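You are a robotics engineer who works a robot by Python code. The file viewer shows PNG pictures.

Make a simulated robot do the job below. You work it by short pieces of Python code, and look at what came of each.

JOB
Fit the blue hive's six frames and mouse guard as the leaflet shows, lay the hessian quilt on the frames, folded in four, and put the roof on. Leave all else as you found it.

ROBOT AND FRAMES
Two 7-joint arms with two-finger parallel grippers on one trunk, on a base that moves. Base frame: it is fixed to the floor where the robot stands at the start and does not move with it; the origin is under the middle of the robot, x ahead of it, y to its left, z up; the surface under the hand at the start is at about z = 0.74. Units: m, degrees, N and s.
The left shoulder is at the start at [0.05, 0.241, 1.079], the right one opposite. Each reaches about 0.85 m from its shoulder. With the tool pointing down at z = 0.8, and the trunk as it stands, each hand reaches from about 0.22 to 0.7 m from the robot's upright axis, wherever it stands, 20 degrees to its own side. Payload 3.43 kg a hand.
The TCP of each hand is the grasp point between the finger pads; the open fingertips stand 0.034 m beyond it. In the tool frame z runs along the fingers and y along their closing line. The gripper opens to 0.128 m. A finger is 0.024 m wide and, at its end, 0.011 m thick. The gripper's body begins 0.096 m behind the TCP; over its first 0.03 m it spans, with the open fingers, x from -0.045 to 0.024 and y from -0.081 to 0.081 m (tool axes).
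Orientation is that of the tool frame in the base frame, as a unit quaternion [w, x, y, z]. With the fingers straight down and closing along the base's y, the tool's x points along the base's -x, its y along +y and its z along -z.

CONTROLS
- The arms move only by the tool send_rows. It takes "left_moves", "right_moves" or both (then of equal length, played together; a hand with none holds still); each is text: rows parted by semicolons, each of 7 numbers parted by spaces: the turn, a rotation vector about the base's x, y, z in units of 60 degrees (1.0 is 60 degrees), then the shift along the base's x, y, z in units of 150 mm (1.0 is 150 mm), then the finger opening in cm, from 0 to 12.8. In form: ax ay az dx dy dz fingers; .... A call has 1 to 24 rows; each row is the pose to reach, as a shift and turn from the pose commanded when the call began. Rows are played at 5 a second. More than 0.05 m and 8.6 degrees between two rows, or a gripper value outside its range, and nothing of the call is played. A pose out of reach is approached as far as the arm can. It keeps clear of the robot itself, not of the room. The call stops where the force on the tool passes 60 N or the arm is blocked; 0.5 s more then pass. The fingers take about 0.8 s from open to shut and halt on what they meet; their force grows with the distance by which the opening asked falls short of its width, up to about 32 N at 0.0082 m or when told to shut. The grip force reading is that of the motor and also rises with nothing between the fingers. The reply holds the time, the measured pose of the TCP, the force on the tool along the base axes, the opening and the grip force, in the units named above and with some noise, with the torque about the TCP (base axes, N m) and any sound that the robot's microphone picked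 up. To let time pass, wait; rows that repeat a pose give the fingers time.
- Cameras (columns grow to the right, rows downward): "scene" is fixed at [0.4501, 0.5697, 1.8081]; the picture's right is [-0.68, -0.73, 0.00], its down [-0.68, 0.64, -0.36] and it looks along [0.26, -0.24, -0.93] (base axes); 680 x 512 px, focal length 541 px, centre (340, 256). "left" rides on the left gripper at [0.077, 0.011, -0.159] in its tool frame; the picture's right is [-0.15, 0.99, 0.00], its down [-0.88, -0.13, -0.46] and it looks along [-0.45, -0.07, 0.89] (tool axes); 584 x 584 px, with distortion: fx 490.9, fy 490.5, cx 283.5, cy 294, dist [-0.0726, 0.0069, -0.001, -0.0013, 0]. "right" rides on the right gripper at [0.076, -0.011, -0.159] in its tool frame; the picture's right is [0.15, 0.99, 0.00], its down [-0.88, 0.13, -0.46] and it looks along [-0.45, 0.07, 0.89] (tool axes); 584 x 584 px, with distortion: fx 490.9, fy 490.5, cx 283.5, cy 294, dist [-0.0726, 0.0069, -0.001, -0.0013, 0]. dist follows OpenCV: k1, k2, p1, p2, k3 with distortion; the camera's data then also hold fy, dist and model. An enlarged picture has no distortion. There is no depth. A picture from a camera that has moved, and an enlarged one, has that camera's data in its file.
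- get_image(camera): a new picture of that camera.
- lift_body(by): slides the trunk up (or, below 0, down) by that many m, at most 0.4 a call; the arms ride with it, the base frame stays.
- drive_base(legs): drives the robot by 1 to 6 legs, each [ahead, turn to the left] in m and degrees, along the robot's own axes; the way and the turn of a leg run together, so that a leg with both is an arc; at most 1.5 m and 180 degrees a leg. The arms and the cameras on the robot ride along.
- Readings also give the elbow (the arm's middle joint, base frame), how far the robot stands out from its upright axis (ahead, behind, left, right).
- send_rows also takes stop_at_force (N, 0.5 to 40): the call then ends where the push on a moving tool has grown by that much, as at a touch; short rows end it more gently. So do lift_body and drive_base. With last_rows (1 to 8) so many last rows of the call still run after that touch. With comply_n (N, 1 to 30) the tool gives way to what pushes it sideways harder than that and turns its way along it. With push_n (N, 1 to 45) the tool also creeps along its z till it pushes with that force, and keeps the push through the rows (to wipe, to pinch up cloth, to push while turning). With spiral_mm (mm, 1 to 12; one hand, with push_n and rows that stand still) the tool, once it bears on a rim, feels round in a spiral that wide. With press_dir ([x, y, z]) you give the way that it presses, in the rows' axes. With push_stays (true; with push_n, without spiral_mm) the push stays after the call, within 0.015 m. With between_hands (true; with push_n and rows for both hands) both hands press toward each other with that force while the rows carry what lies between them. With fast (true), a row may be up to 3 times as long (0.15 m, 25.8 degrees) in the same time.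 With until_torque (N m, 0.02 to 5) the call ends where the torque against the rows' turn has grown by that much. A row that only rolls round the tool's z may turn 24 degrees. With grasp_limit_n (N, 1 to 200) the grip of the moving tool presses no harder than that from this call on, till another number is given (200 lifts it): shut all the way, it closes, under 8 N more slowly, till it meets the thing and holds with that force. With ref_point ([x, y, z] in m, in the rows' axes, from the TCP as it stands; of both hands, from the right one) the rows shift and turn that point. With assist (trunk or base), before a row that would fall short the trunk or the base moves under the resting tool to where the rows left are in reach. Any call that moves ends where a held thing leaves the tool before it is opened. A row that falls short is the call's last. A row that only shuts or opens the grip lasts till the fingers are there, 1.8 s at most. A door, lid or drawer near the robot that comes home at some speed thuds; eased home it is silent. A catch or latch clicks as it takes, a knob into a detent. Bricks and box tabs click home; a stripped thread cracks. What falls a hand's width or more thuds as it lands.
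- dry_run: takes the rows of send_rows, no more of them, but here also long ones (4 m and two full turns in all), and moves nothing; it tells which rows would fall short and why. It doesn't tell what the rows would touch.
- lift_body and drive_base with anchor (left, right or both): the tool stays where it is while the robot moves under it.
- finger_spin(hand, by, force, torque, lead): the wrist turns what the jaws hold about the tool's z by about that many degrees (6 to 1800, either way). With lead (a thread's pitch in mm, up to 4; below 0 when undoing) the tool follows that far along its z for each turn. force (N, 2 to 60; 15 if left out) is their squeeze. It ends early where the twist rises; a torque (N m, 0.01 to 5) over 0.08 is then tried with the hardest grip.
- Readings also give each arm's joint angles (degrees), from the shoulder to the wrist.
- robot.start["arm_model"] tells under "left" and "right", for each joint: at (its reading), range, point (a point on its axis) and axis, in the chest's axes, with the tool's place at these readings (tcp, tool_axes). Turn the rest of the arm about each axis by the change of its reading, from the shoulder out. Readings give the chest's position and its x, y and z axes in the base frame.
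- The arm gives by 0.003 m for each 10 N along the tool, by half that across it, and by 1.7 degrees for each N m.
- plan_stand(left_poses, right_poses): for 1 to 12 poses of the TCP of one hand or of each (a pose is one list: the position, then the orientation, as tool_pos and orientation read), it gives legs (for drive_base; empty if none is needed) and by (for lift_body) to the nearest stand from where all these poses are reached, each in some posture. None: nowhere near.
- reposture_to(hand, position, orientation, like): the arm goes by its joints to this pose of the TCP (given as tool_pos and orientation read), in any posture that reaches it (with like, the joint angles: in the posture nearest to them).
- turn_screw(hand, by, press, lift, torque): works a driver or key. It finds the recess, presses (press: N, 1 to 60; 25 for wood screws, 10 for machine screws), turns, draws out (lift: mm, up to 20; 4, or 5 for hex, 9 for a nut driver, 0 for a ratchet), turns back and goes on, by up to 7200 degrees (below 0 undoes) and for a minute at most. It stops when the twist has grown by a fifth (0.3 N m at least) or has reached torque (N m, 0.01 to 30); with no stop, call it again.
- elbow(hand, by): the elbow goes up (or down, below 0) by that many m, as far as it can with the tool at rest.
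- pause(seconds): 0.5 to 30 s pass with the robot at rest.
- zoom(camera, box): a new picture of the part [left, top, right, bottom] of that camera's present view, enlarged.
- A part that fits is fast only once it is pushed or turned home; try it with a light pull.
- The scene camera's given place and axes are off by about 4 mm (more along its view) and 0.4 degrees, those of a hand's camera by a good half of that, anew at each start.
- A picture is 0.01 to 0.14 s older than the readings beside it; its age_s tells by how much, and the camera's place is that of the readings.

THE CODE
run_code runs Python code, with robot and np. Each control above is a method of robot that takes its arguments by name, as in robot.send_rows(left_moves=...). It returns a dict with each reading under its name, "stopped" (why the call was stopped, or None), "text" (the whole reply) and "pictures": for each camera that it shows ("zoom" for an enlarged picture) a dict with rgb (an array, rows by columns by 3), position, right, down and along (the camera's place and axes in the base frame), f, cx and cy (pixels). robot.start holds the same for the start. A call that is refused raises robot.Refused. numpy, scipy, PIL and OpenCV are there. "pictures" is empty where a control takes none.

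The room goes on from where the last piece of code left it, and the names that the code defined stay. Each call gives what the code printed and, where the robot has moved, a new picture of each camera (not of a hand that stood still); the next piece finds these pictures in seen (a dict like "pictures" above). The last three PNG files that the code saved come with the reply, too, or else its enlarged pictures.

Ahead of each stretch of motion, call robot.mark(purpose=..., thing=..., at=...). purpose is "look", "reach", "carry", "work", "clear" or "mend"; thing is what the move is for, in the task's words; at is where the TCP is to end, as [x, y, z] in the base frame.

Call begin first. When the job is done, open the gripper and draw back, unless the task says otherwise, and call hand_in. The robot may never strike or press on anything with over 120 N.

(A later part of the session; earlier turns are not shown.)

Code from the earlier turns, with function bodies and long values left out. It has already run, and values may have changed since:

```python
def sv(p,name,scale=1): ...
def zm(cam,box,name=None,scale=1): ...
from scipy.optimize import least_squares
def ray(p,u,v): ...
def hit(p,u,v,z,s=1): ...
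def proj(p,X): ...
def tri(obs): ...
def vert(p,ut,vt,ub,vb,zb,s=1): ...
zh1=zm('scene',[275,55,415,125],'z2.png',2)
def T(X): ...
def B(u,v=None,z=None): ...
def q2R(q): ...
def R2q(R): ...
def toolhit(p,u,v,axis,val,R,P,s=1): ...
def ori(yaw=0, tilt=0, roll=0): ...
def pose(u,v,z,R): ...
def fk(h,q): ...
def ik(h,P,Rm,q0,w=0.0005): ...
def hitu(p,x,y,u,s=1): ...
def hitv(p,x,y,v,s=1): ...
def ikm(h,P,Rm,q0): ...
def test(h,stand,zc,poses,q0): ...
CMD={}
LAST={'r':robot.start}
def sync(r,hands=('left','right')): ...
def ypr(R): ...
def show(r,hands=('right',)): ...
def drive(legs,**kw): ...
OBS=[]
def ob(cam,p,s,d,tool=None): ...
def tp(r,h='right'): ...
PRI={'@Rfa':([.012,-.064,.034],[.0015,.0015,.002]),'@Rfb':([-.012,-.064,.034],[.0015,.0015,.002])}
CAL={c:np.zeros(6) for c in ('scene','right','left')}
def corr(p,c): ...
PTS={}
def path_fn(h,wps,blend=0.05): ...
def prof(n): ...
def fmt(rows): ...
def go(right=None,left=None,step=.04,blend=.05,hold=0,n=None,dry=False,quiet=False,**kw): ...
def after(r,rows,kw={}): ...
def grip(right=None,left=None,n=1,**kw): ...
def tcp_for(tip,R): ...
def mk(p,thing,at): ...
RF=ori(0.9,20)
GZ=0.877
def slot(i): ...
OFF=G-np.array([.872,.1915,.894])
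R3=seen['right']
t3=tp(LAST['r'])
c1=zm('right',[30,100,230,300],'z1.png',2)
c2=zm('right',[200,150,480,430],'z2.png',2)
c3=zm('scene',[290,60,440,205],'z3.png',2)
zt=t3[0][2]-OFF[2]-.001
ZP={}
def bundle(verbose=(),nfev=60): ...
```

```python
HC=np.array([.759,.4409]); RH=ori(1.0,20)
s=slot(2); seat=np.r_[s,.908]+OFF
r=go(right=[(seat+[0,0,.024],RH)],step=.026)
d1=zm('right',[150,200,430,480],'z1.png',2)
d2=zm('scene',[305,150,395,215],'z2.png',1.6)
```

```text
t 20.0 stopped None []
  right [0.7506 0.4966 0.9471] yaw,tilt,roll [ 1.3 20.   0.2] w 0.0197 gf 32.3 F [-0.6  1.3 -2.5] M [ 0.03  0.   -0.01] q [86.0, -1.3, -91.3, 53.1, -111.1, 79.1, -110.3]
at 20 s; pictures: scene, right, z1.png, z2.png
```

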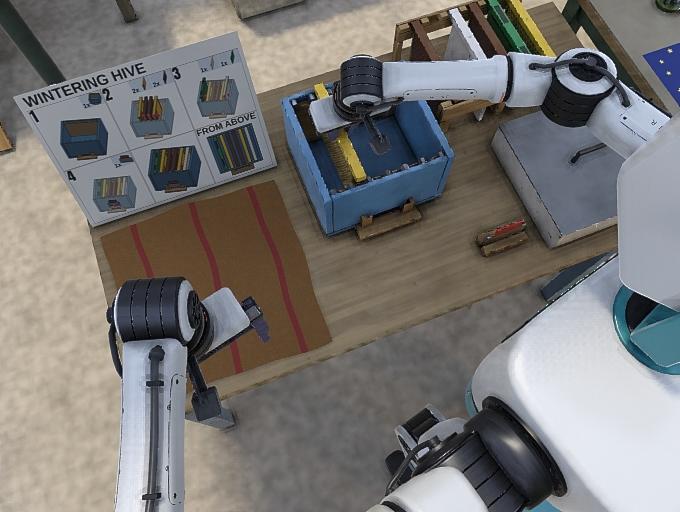

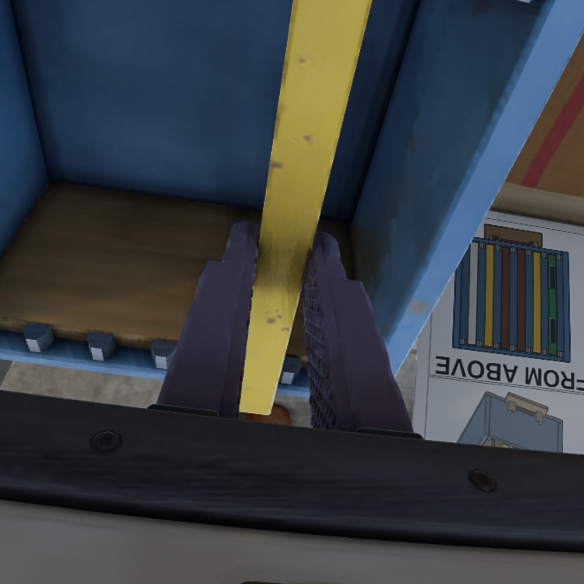

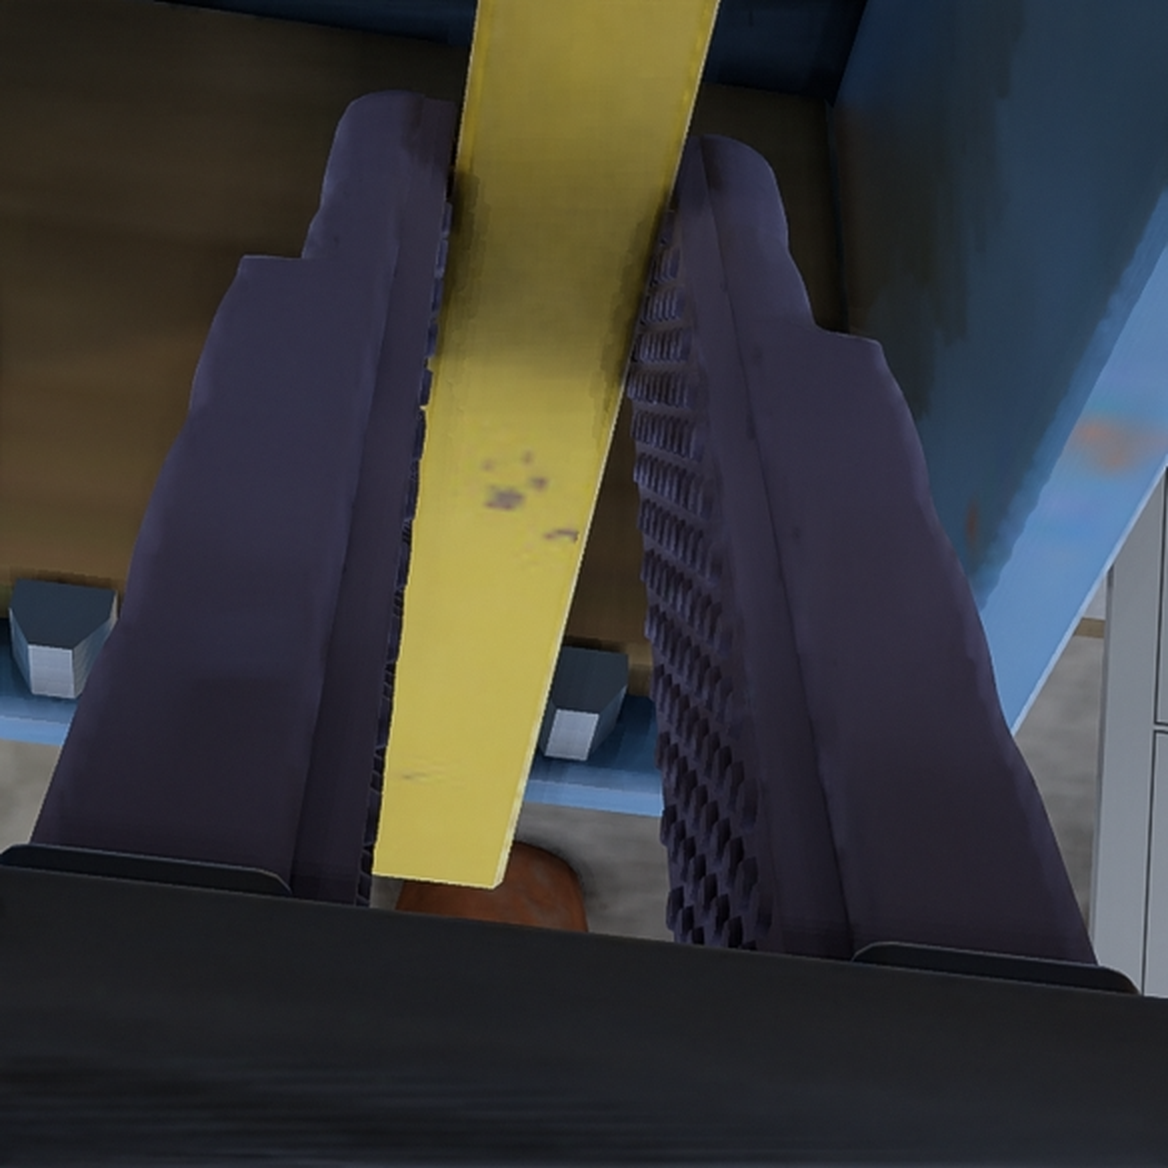

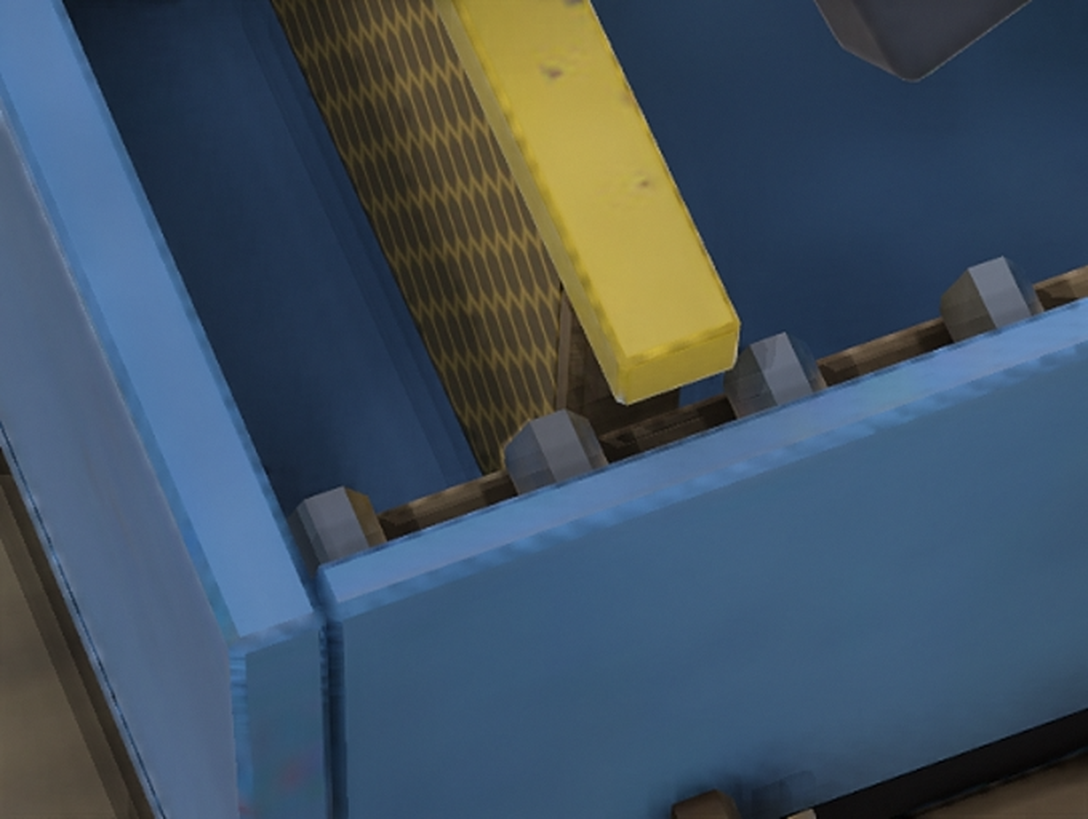

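```python
R4=seen['right']; t4=tp(LAST['r'])
ob('right',d1,2,{'b3':(52,647),'b1':(577,711),'b1w':(567,757)})
ob('right',R4,1,{'b4':(96,346),'b5':(32,340)})
ob('scene',zh1,2,{'b1':(363,599),'b1w':(345,553)})
ZP['b1']=ZP['b1w']=(.906,'teeth')
OBS[:]=[o for o in OBS if o[4] not in('hSp3','hSp4')]
def loose(n,X,t): PRI[n]=(t[1].inv().apply(B(X)-t[0]),[.05]*3)
ob('scene',c3,2,{'@s3':(591,349),'@near':(677,523),'@s5':(654,420)},t3); ob('scene',d2,1.6,{'@s3':(551,71),'@near':(682,343),'@s5':(645,184)},t4)
ob('right',R3,1,{'@s3':(307.5,139.5),'@s5':(301,60)},t3)
ob('right',d1,2,{'@far':(437,882),'@sp':(503,498)},t4)
t0=(B([.862,.1908,.9098]),ori(.9,20,-.2))
for n,m in [('yFar','@far'),('ySpot','@sp'),('ySp3','@s3')]:
    for i,o in enumerate(OBS):
        if o[4]==n: OBS[i]=(o[0],o[1],o[2],o[3],m,t0)
loose('@s3',[.8095,.1925,.894],t0);loose('@s5',[.79,.186,.894],t0);loose('@near',[.76,.19,.894],t0);loose('@far',[.984,.192,.894],t0);loose('@sp',[.9,.192,.894],t0)
bundle(list(ZP)+['gLi','gRi','tabL','tabR'])
for n in ['@near','@s5','@s3','@sp','@far']: print(n,T(t4[0]+t4[1].apply(PTS[n])),T(t0[0]+t0[1].apply(PTS[n])))
```

```text
scene [-0.0043  0.0029 -0.002 ] [ 0.0093 -0.2905 -0.5192]
right [ 0.0016 -0.0029  0.0019] [-0.0702 -0.1656 -0.1839]
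left [ 0.0006 -0.0001  0.0017] [0.01   0.0135 0.158 ]
b0 [0.8595 0.5546 0.9056]
b1 [0.8612 0.5167 0.9056]
b1w [0.8732 0.5169 0.9057]
b2 [0.861  0.4802 0.9056]
b3 [0.8618 0.4429 0.9057]
b4 [0.8622 0.4058 0.9056]
b5 [0.863  0.3689 0.9057]
b6 [0.8639 0.3313 0.9055]
b6w [0.8759 0.3313 0.9055]
f0 [0.6563 0.55   0.9056]
f1 [0.6569 0.5132 0.9056]
f2 [0.6575 0.4759 0.9056]
f3 [0.6582 0.4387 0.9056]
f4 [0.6587 0.4015 0.9056]
gLi [0.628  0.4734 0.7878]
gRi [0.6286 0.4008 0.7885]
tabL [0.4965 0.2567 0.8151]
tabR [0.4973 0.1978 0.8158]
@near [0.6366 0.5004 0.9538] [0.748  0.1956 0.9164]
@s5 [0.6756 0.4901 0.9331] [0.7869 0.1848 0.8958]
@s3 [0.7004 0.4967 0.931 ] [0.8117 0.1912 0.8936]
@sp [0.7921 0.4976 0.9269] [0.9035 0.1914 0.8896]
@far [0.8746 0.4994 0.9285] [0.986  0.1925 0.8913]
at 20 s; pictures: none, as the robot has not moved
```

```python
p=T(CMD['right'][0])
r=go(right=[(p+[-.002,-.0003,-.005],),(p+[-.002,-.0003,-.030],)],n=6,stop_at_force=5,blend=.003)
print(r['text'][:300])
```

```text
resync right 0.0112
t 21.8 stopped stopped in row 5 (right hand): the force on the tool changed by as much as was asked; the commanded pose now lies on the row's line, as far along as the tool got []
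  right [0.7491 0.496  0.928 ] yaw,tilt,roll [ 1.2 19.9  0.1] w 0.0197 gf 32.0 F [-0.3 -0.6 -2.7] M [-0.02 -0.06 -0.04] q [84.4, -1.2, -92.3, 53.4, -112.1, 77.5, -109.4]
t: 21.8
left_tool_pos: [0.6548, 0.6124, 1.0972]
left_orientation: [0.0, 0.069, 0.998, 0.0]
left_force: [0.0, 0.0, 0.2]
left_wrist_torque: [0.01, 0.0, 0.06]
left_width: 0.1281
left_gripper_force: 0.1
left_joint angles: [-3.1, 109.0, 16.0, 116.6, 112.6, -92.3, 30.3]
left_elbow: [0.4093, 0.7841, 1.3097
at 22 s; pictures: scene, right
```

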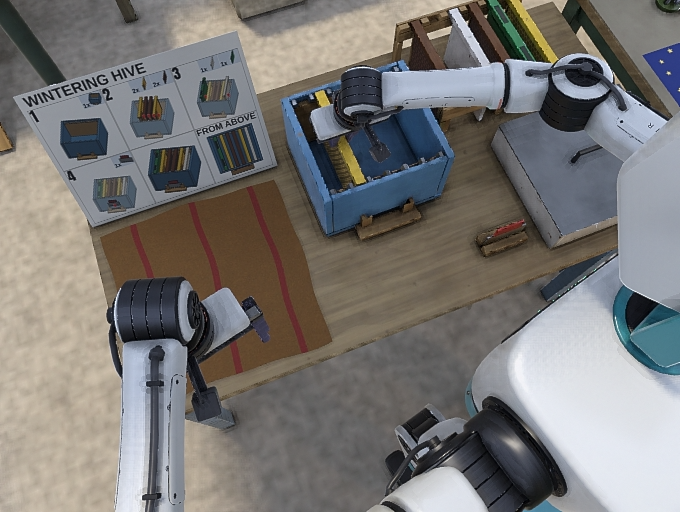

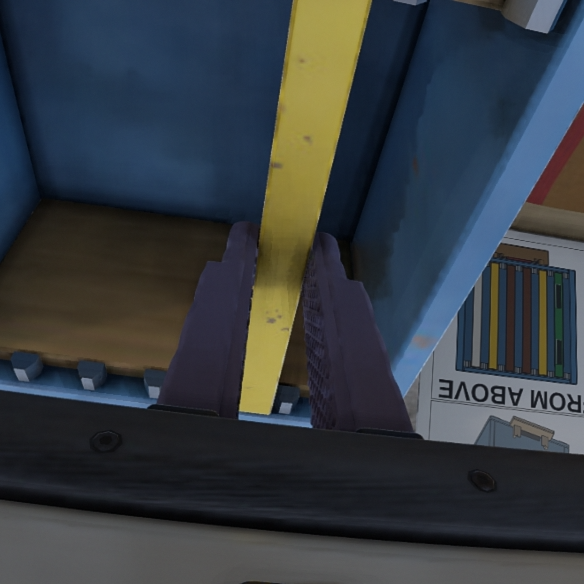

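```python
e1=zm('scene',[285,72,365,132],'z1.png',1.5)
e2=zm('scene',[305,150,395,215],'z2.png',1.5)
e3=zm('right',[200,330,320,450],'z3.png',1.3)
```

```text
at 22 s; pictures: z1.png, z2.png, z3.png
```

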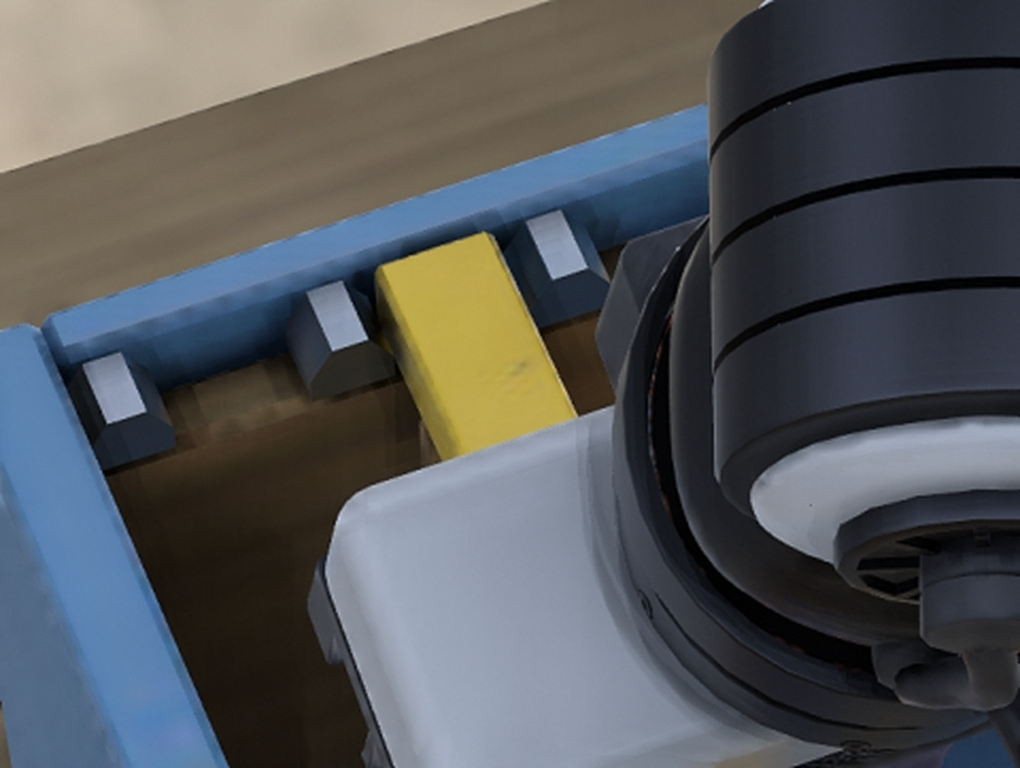

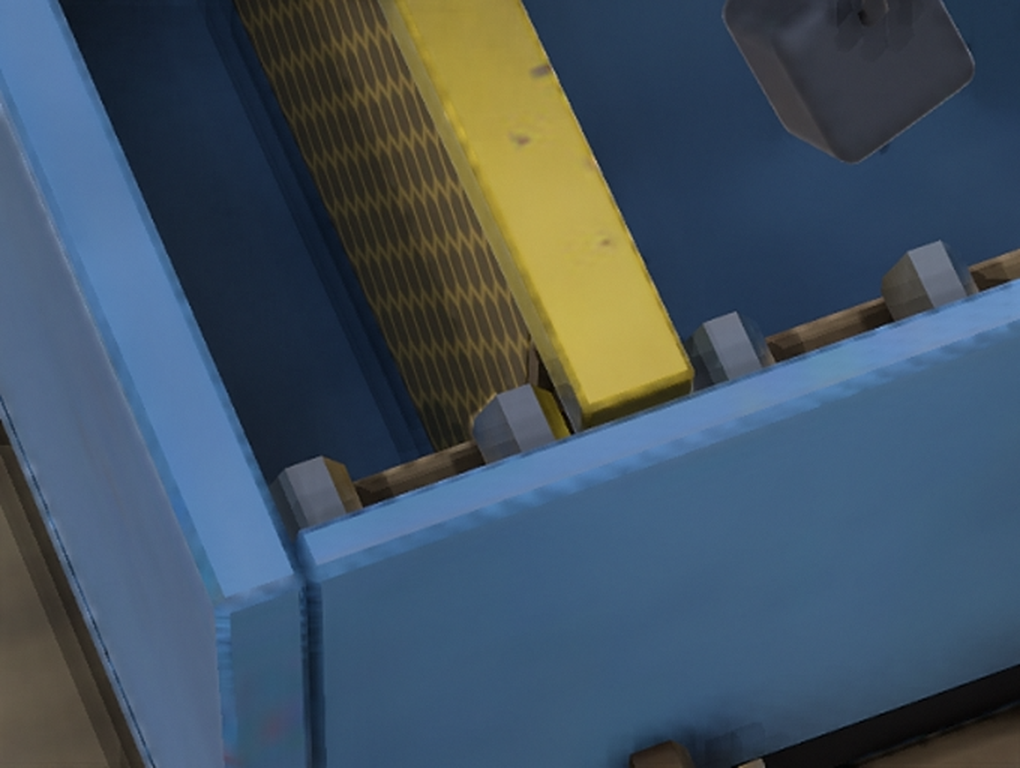

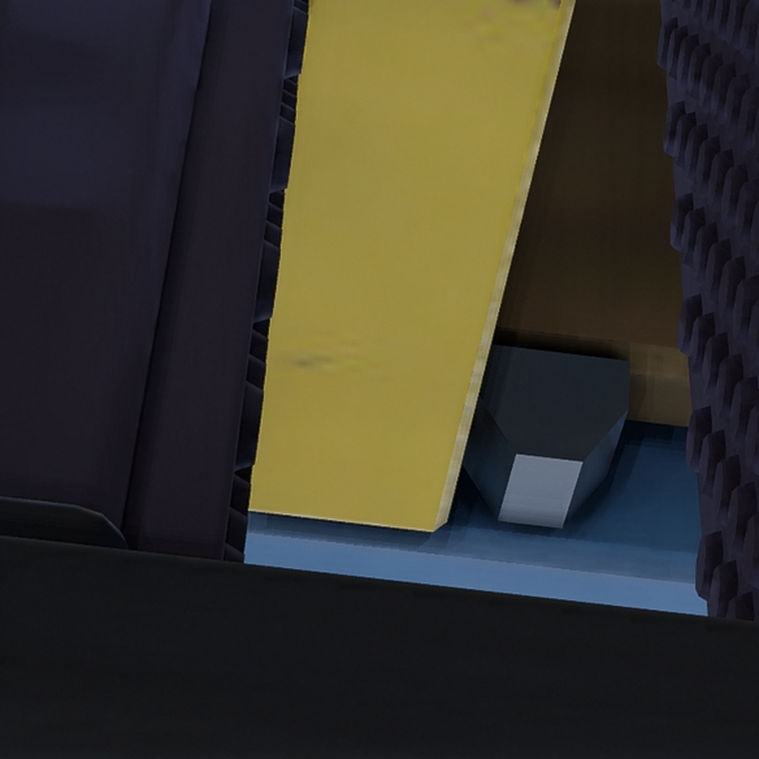

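```python
SEATZ=.9265
def rackG(i,dv=0):
    return tcp_for([.875+(i-2)*.0007,.1912-(i-2)*.0461+dv,GZ],RF)
def release_and_fetch(prev,thing,i,dv=0):
    p=T(CMD['right'][0])
    mk('clear',prev,p+[0,0,.05])
    grip(right=2.7)
    G=rackG(i,dv)
    mk('reach',thing,G)
    r=go(right=[(p+[0,0,.018],None,2.7),(p+[0,0,.062],None,3.0),(np.r_[G[:2],p[2]+.062],RF,3.5),(G+[0,0,.022],RF,3.4)],blend=[.005,.03,.03],step=.04)
    return G
G=release_and_fetch('yellow frame','brown frame',1,.0004)
```

```text
t 22.5 stopped None []
  right [0.7476 0.4952 0.9278] yaw,tilt,roll [ 1.2 19.9  0.1] w 0.027 gf 0.1 F [ 0.6 -0.4  0. ] M [ 0.01  0.   -0.01] q [84.4, -1.0, -92.4, 53.8, -112.1, 77.6, -109.2]
t 25.3 stopped None []
  right [0.8604 0.2372 0.9283] yaw,tilt,roll [ 0.8 20.1 -0.1] w 0.0339 gf 0.0 F [-0.7 -1.  -0.3] M [ 0.01  0.04 -0.01] q [83.9, 31.6, -90.1, 60.8, -107.3, 70.1, -134.3]
at 25 s; pictures: scene, right
```

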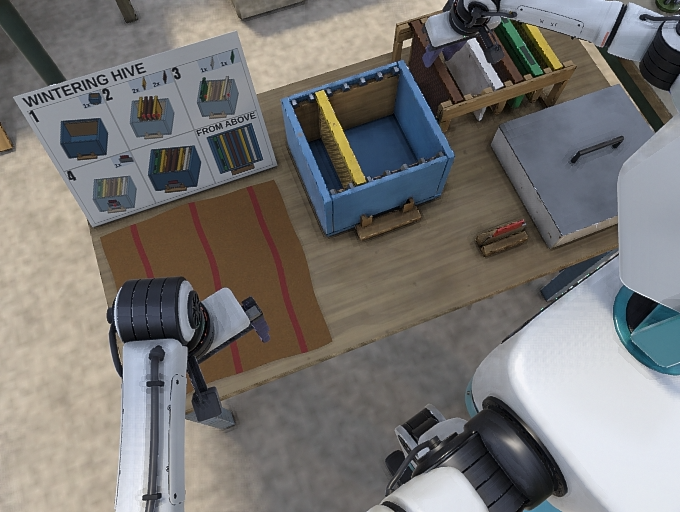

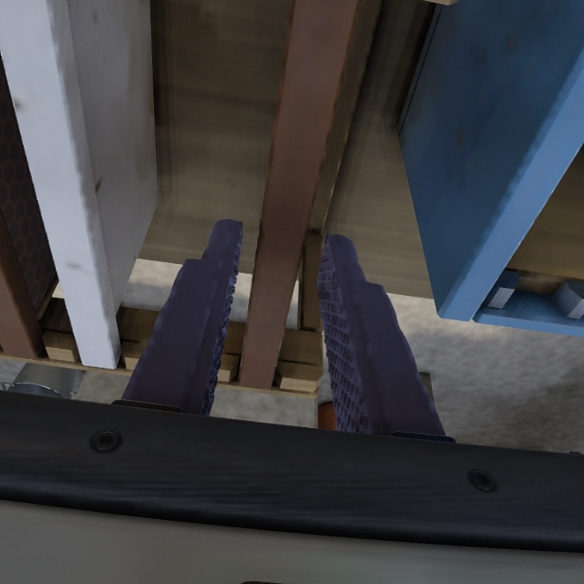

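```python
r=go(right=[(G,RF,3.4)],step=.012)
r=grip(right=0)
print(T(CMD['right'][0]))
def farend(name='z1.png'):
    p=zm('right',[200,330,320,450],name,1.3); return p
e3=farend()
```

```text
t 26.3 stopped None []
  right [0.8629 0.238  0.908 ] yaw,tilt,roll [ 0.8 20.1 -0.2] w 0.0339 gf 0.0 F [-0.4 -0.7  0.6] M [-0.05 -0.01  0.02] q [81.9, 30.8, -90.6, 59.0, -107.9, 67.9, -134.7]
t 27.0 stopped None []
  right [0.8629 0.2379 0.9078] yaw,tilt,roll [ 0.8 20.1 -0.1] w 0.0197 gf 31.9 F [-0.6 -0.3  0.6] M [ 0.    0.02 -0.04] q [81.9, 30.8, -90.6, 59.0, -107.9, 67.8, -134.7]
[0.8627 0.2375 0.9089]
at 27 s; pictures: scene, right, z1.png
```

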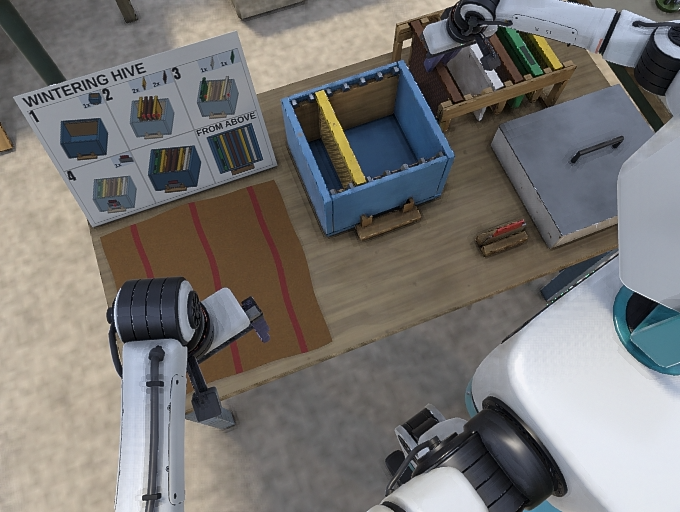

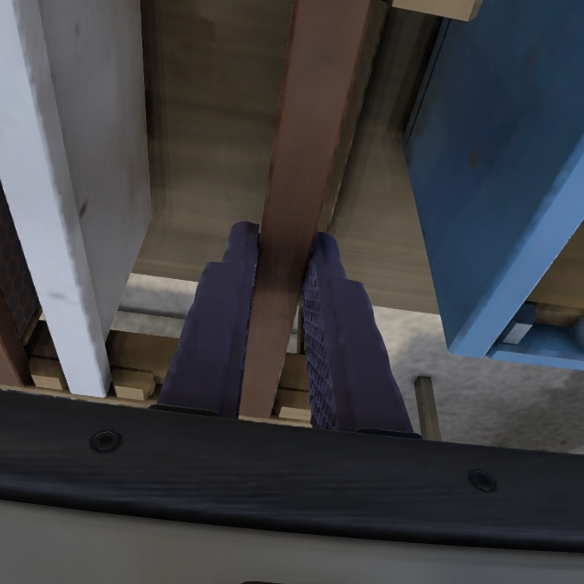

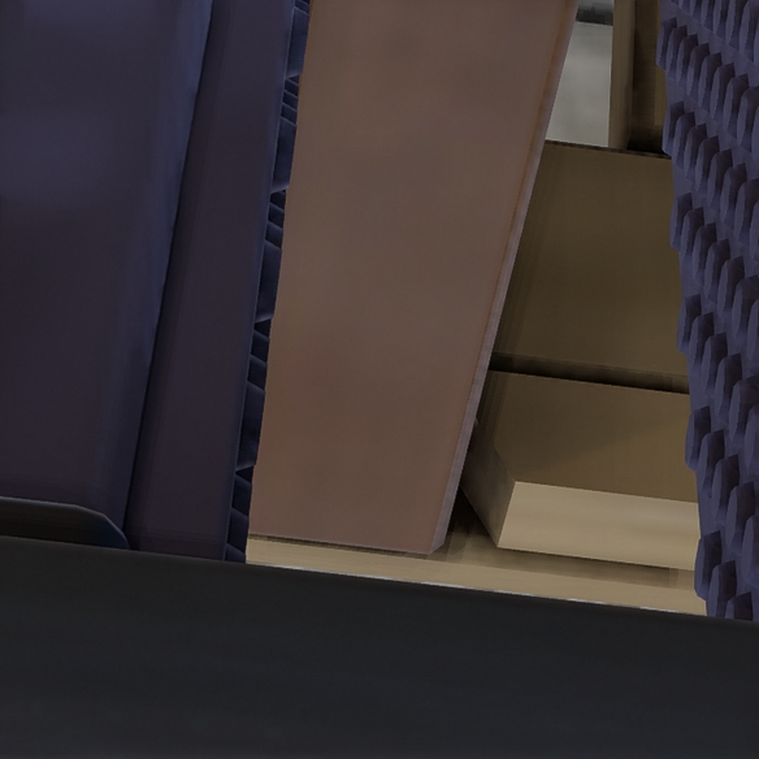

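```python
def carry_frame(thing,i,p,px,py):
    r=LAST['r']; g=T(r['right_tool_pos'])
    far=T(hit(corr(p,'right'),px,py,.892,1.3)); du=far[0]-g[0]; print('far',far,'du',du,'dv',far[1]-g[1])
    assert abs(du-.123)<.006
    s=slot(i); seat=np.array([s[0]+.1135-du,s[1]-.0005,g[2]+.0172])
    mk('carry',thing,seat); c=T(CMD['right'][0])
    go(right=[(c+[0,0,.178],),(np.r_[seat[:2],c[2]+.172],RH)],blend=.035,step=.04)
    go(right=[(seat+[0,0,.024],RH)],step=.028)
    print('seat',seat)
    return seat
RH=ori(0.9,20)
seat=carry_frame('brown frame',3,e3,345,546)
e2=zm('scene',[320,145,410,210],'z2.png',1.5)
e3=farend()
```

```text
far [0.9842 0.2391 0.892 ] du 0.12124365679581273 dv 0.0012391830205900622
t 30.0 stopped None []
  right [0.7512 0.4602 1.0823] yaw,tilt,roll [ 0.9 20.  -0.2] w 0.0197 gf 31.9 F [-0.  -1.3 -1.2] M [-0.    0.01 -0.04] q [99.3, 5.2, -86.9, 60.2, -102.7, 90.7, -112.5]
t 31.8 stopped None []
  right [0.7504 0.4589 0.9478] yaw,tilt,roll [ 0.9 20.1 -0.1] w 0.0197 gf 32.0 F [ 0.6  0.3 -1.7] M [-0.01  0.01 -0.01] q [87.4, 6.6, -93.6, 63.6, -109.8, 79.1, -107.1]
seat [0.7509 0.459  0.925 ]
at 32 s; pictures: scene, right, z2.png, z1.png
```

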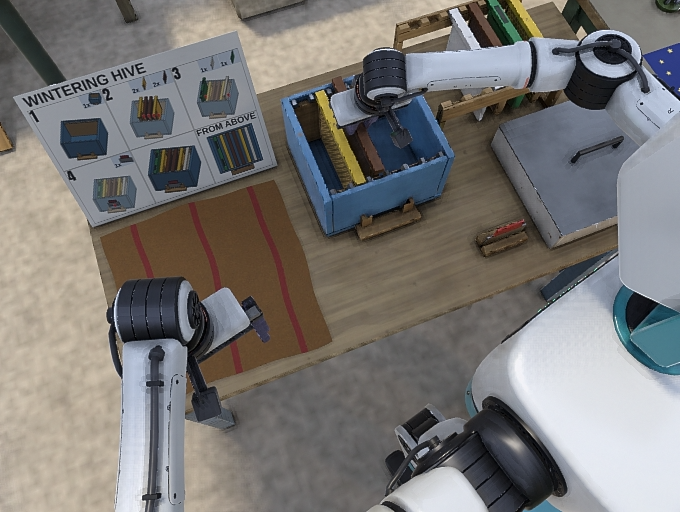

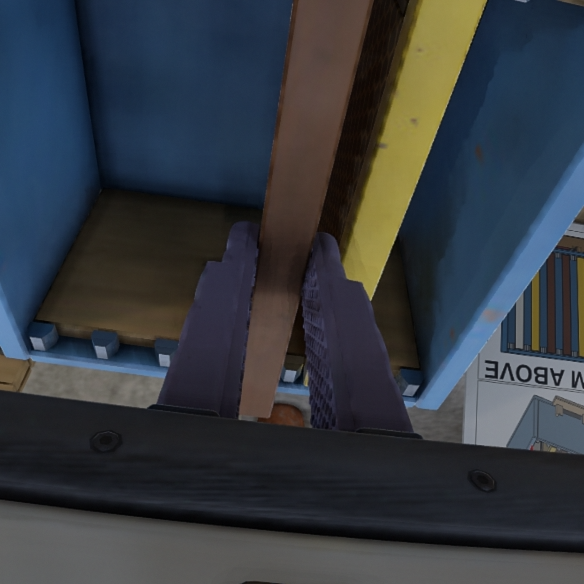

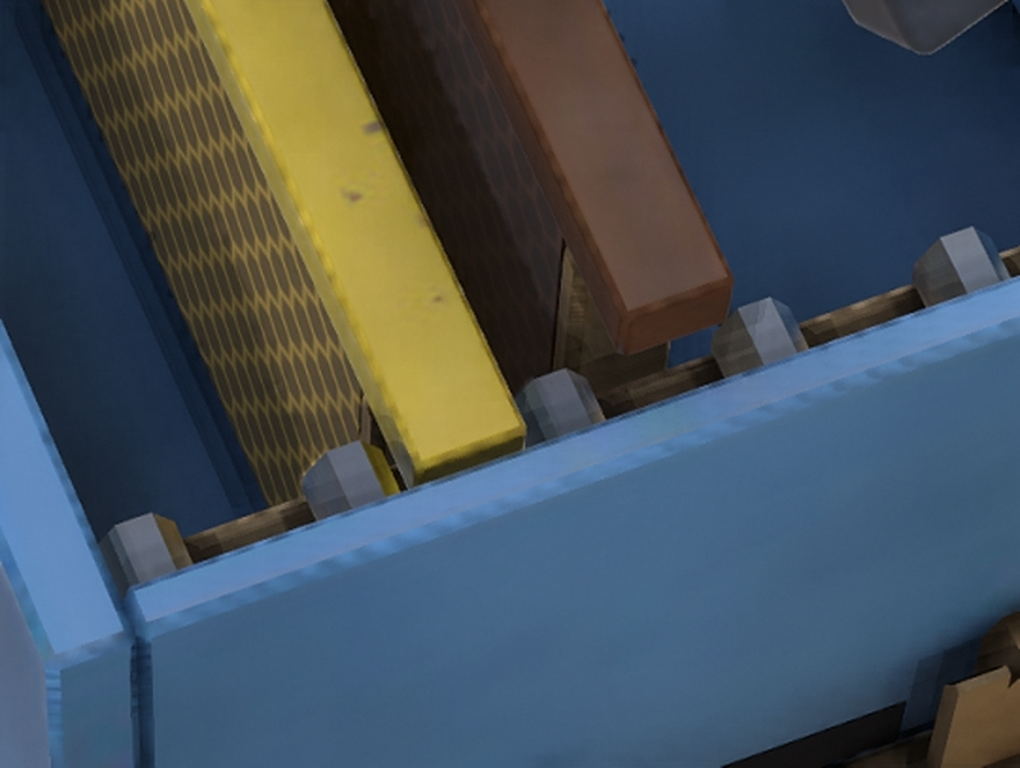

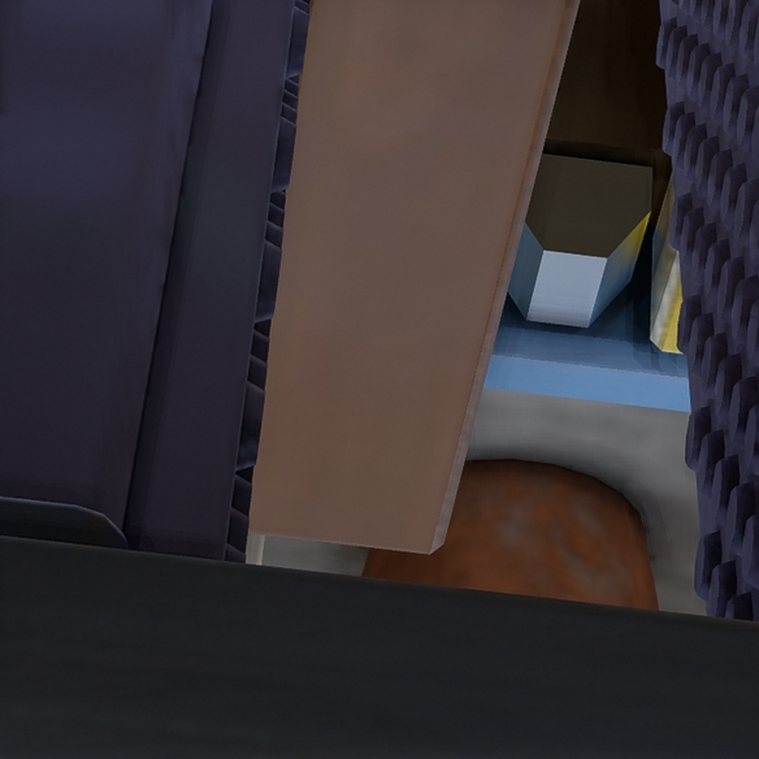

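```python
print('near',T(hit(corr(e2,'scene'),677,298,.892+(.9478-.9078),1.5)),'yellow near',T(hit(corr(e2,'scene'),470,445,.909,1.5)))
r=go(right=[(seat+[0,0,-.005],)],n=6,stop_at_force=4)
e2=zm('scene',[290,65,420,205],'z2.png',2)
```

```text
near [0.6494 0.4581 0.932 ] yellow near [0.6474 0.4941 0.909 ]
  resync right 0.0156
t 33.4 stopped stopped in row 4 (right hand): the force on the tool changed by as much as was asked; the commanded pose now lies on the row's line, as far along as the tool got []
  right [0.7501 0.4581 0.9356] yaw,tilt,roll [ 0.7 20.5  0.1] w 0.0197 gf 31.6 F [ 0.2 -0.5 -1.4] M [0.02 0.03 0.  ] q [86.4, 6.8, -94.4, 63.8, -110.8, 77.7, -106.3]
at 33 s; pictures: scene, right, z2.png
```

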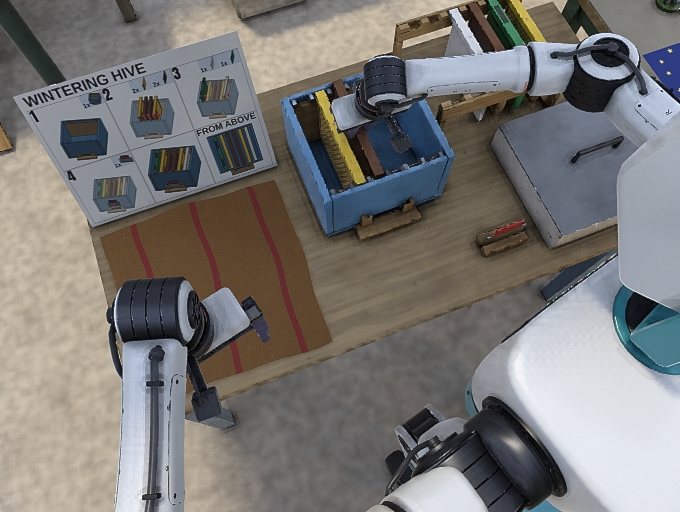

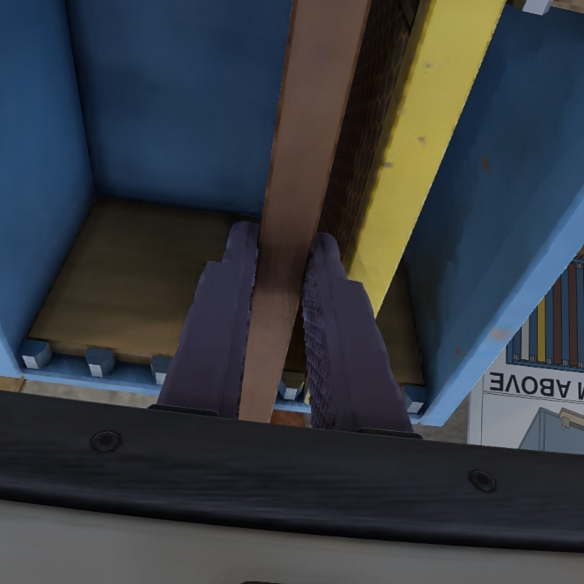

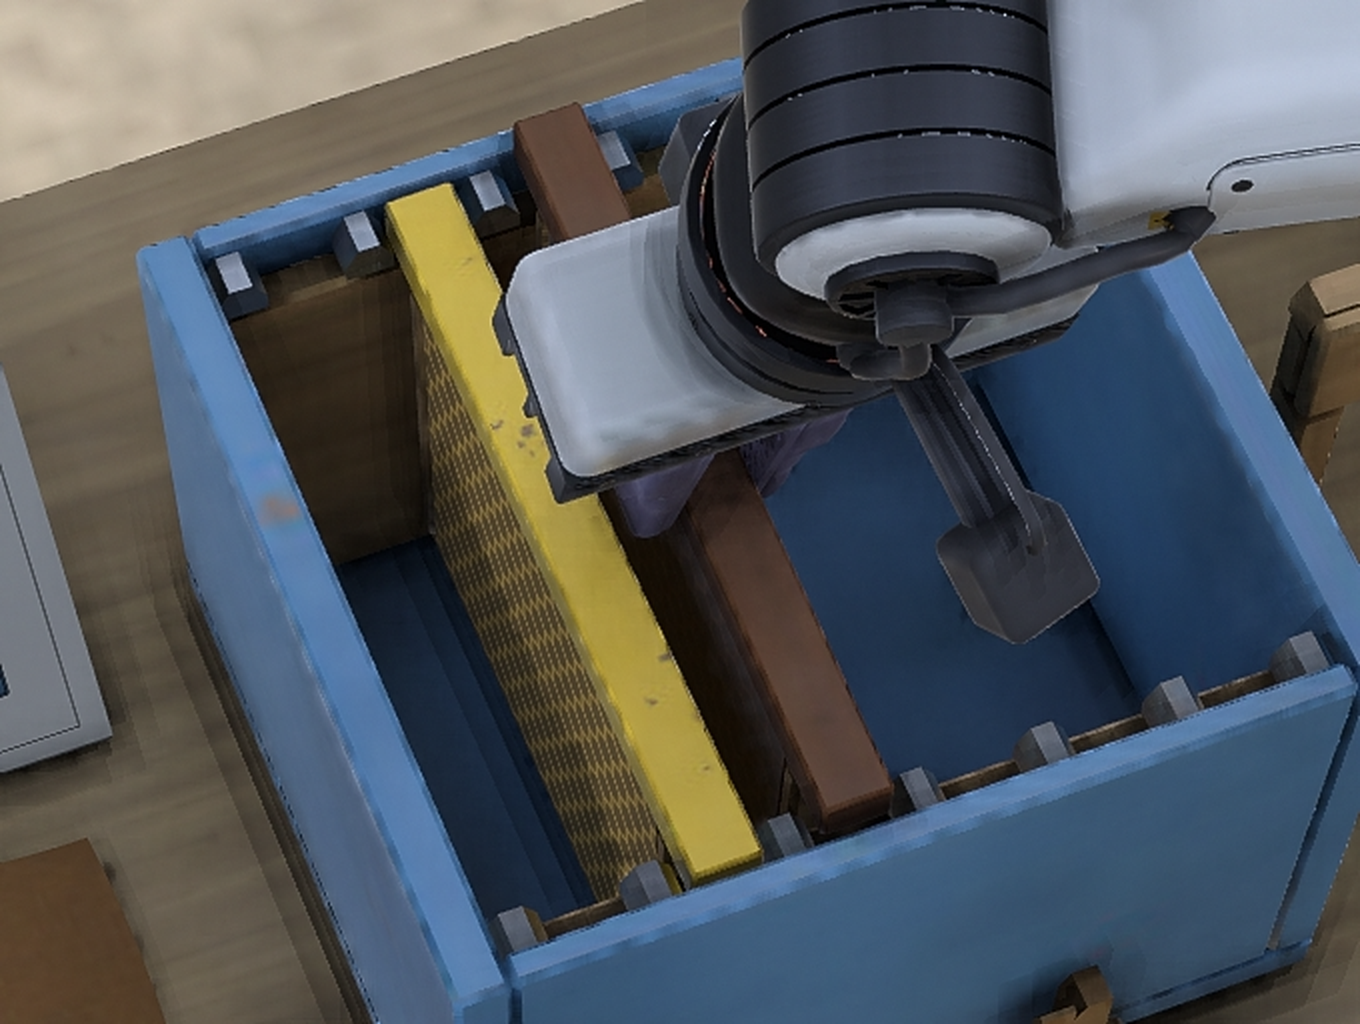

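```python
c=corr(e2,'scene'); print('near',hitv(c,857,797,.4575,2),T(hit(c,857,797,.917,2)),'far',T(hit(c,548,112,.924,2)),'yellow',T(hit(c,728,865,.909,2)),T(hit(c,420,194,.909,2)))
p=T(CMD['right'][0])
mk('mend','brown frame',[p[0]-.0028,seat[1],seat[2]])
r=go(right=[([p[0]-.0028,seat[1]-.0005,p[2]],RH),([p[0]-.0028,seat[1]-.0005,seat[2]-.004],RH)],n=6,blend=.001,stop_at_force=5)
e2=zm('scene',[290,65,420,205],'z2.png',2)
```

```text
near [0.6503 0.4575 0.915 ] [0.6493 0.458  0.917 ] far [0.8724 0.4594 0.924 ] yellow [0.6466 0.4942 0.909 ] [0.8703 0.4979 0.909 ]
  resync right 0.0053
t 35.2 stopped stopped in row 6 (right hand): the force on the tool changed by as much as was asked; the commanded pose now lies on the row's line, as far along as the tool got []
  right [0.7475 0.4576 0.9262] yaw,tilt,roll [ 1.1 19.3 -0.3] w 0.0197 gf 31.6 F [-0.5 -0.4  1.5] M [ 0.02 -0.22 -0.05] q [85.5, 6.0, -94.6, 62.3, -110.3, 77.4, -107.5]
at 35 s; pictures: scene, right, z2.png
```

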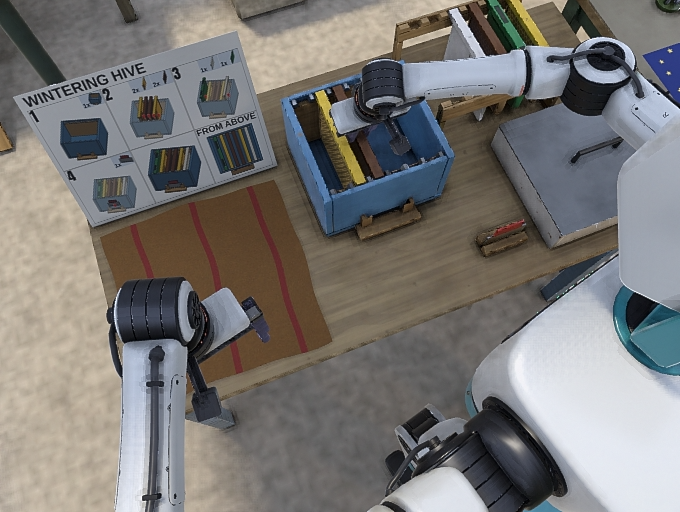

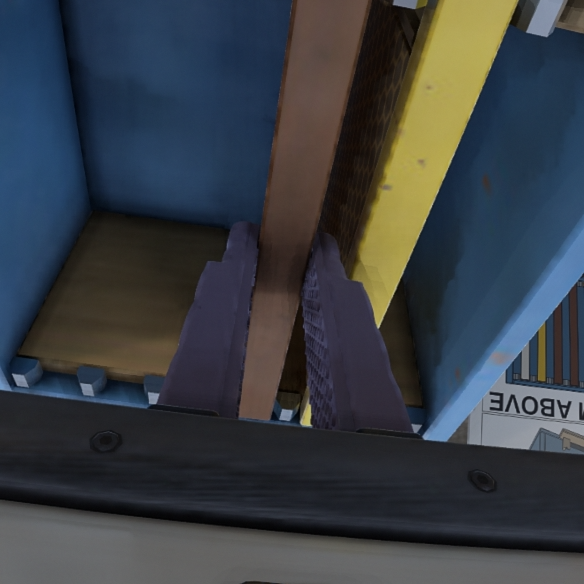

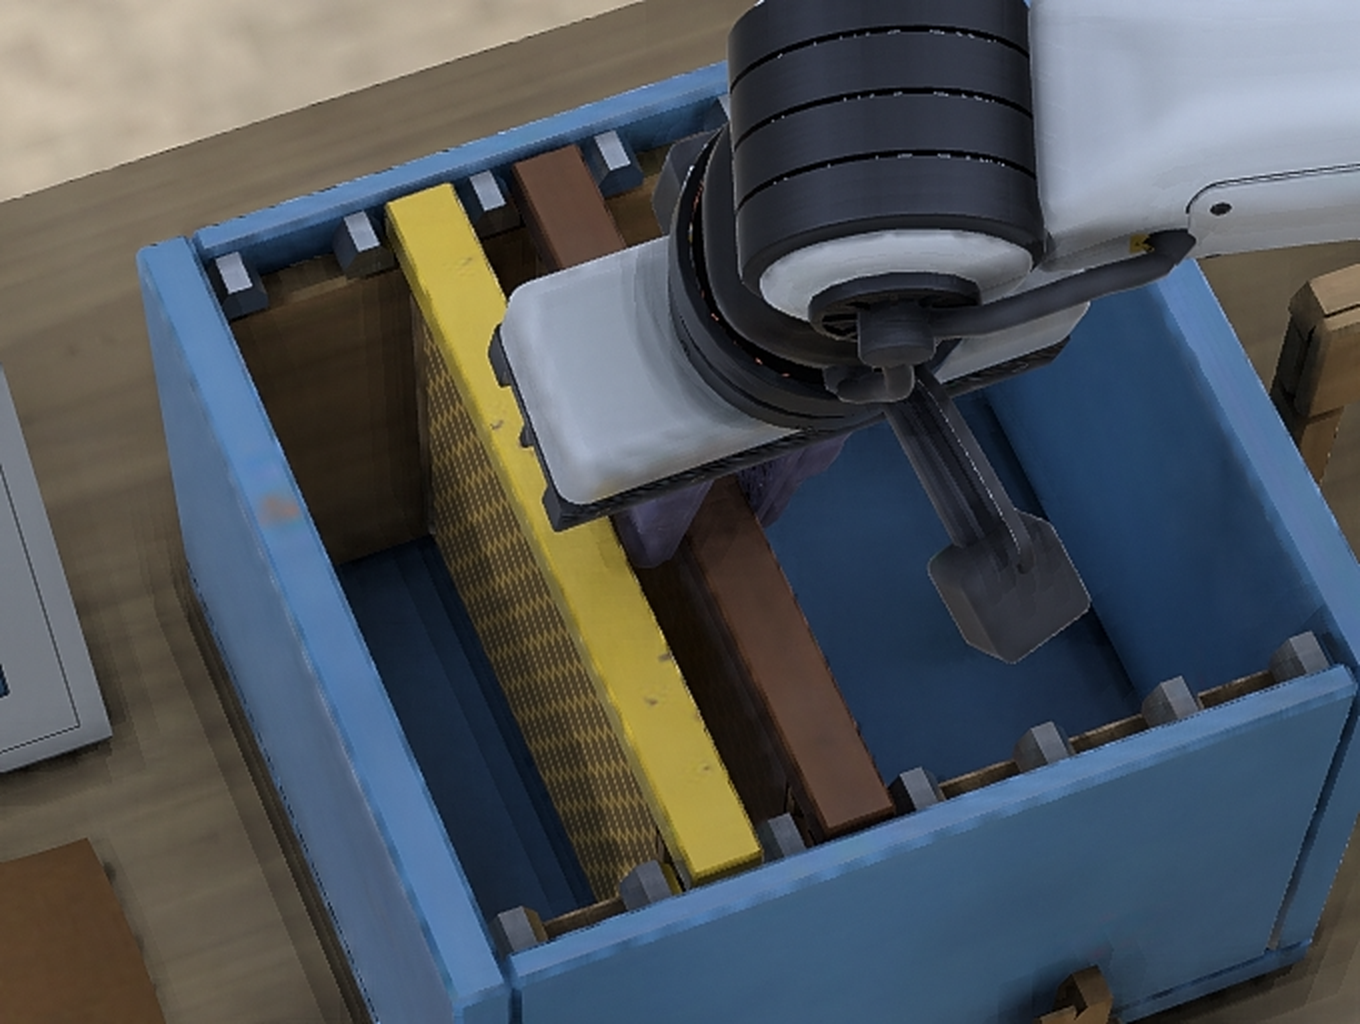

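```python
G=release_and_fetch('brown frame','brown frame',4,0)
def check_bar(px=None):
    pass
```

```text
t 36.1 stopped None []
  right [0.7475 0.4578 0.9262] yaw,tilt,roll [ 1.1 19.3 -0.3] w 0.0267 gf 0.0 F [ 1.1 -0.1  0.5] M [-0.01  0.03 -0.02] q [85.5, 6.0, -94.6, 62.3, -110.3, 77.4, -107.4]
t 39.6 stopped None []
  right [0.8646 0.1006 0.9315] yaw,tilt,roll [ 0.8 20.4  0.1] w 0.0348 gf 0.1 F [0.1 0.2 0. ] M [ 0.01 -0.03 -0.03] q [83.8, 48.1, -90.2, 64.6, -102.6, 66.4, -147.3]
at 40 s; pictures: scene, right
```

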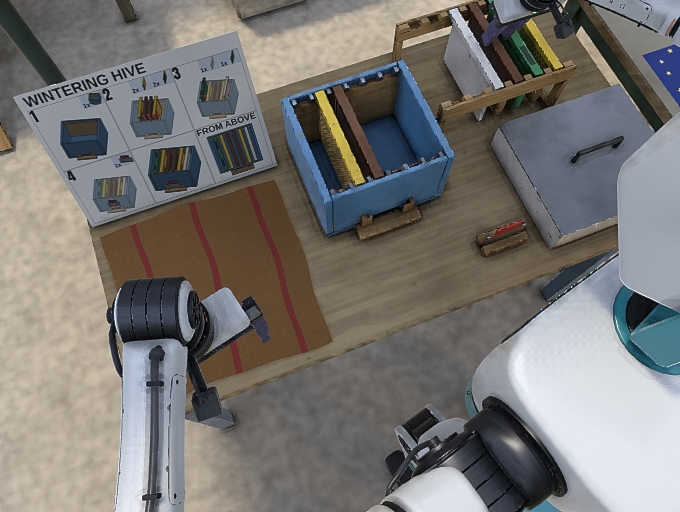

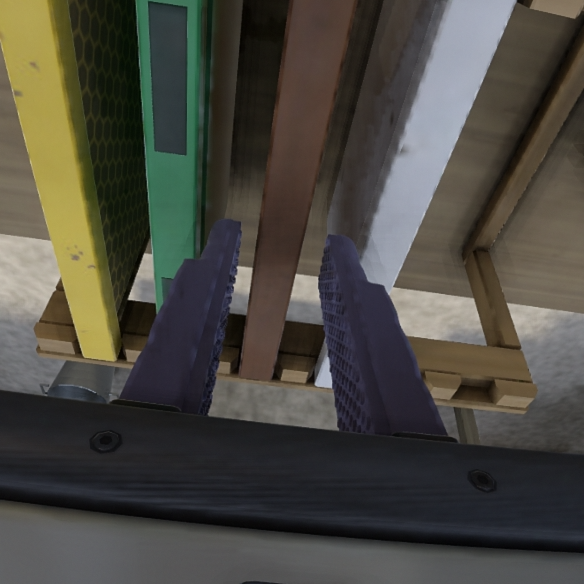

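```python
c=corr(seen['right'],'right')
print('brown',[T(hit(c,*q,.892)) for q in [(290,0),(358,0),(239,376),(275,380)]])
print('green',[T(hit(c,*q,.892)) for q in [(136,0),(207,0),(152,255),(197,255)]])
print('yellow',[T(hit(c,*q,.892)) for q in [(57,0),(83,357),(117,361)]])
print('white',[T(hit(c,*q,.892)) for q in [(449,0),(517,0),(315,386)]])
r=go(right=[(G,RF,3.4)],step=.012)
r=grip(right=0)
e3=farend()
```

```text
brown [array([0.7821, 0.0874, 0.892 ]), array([0.7787, 0.107 , 0.892 ]), array([0.9843, 0.0895, 0.892 ]), array([0.9836, 0.1108, 0.892 ])]
green [array([0.7892, 0.042 , 0.892 ]), array([0.7861, 0.0632, 0.892 ]), array([0.895 , 0.0427, 0.892 ]), array([0.8909, 0.0629, 0.892 ])]
yellow [array([0.7926, 0.0177, 0.892 ]), array([ 0.9867, -0.0023,  0.892 ]), array([0.9859, 0.0177, 0.892 ])]
white [array([0.7738, 0.1328, 0.892 ]), array([0.7698, 0.1521, 0.892 ]), array([0.9845, 0.1351, 0.892 ])]
t 40.5 stopped None []
  right [0.864  0.1006 0.9072] yaw,tilt,roll [ 0.8 20.4  0.1] w 0.0348 gf 0.0 F [0.7 0.1 0.1] M [-0.   -0.02  0.01] q [81.4, 47.5, -90.6, 63.5, -103.1, 63.8, -147.1]
t 41.3 stopped None []
  right [0.8641 0.1005 0.9074] yaw,tilt,roll [ 0.8 20.4  0.1] w 0.0195 gf 31.7 F [ 0.6 -0.4  0.7] M [-0.02  0.02  0.02] q [81.4, 47.5, -90.6, 63.5, -103.2, 63.8, -147.1]
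at 41 s; pictures: scene, right, z1.png
```

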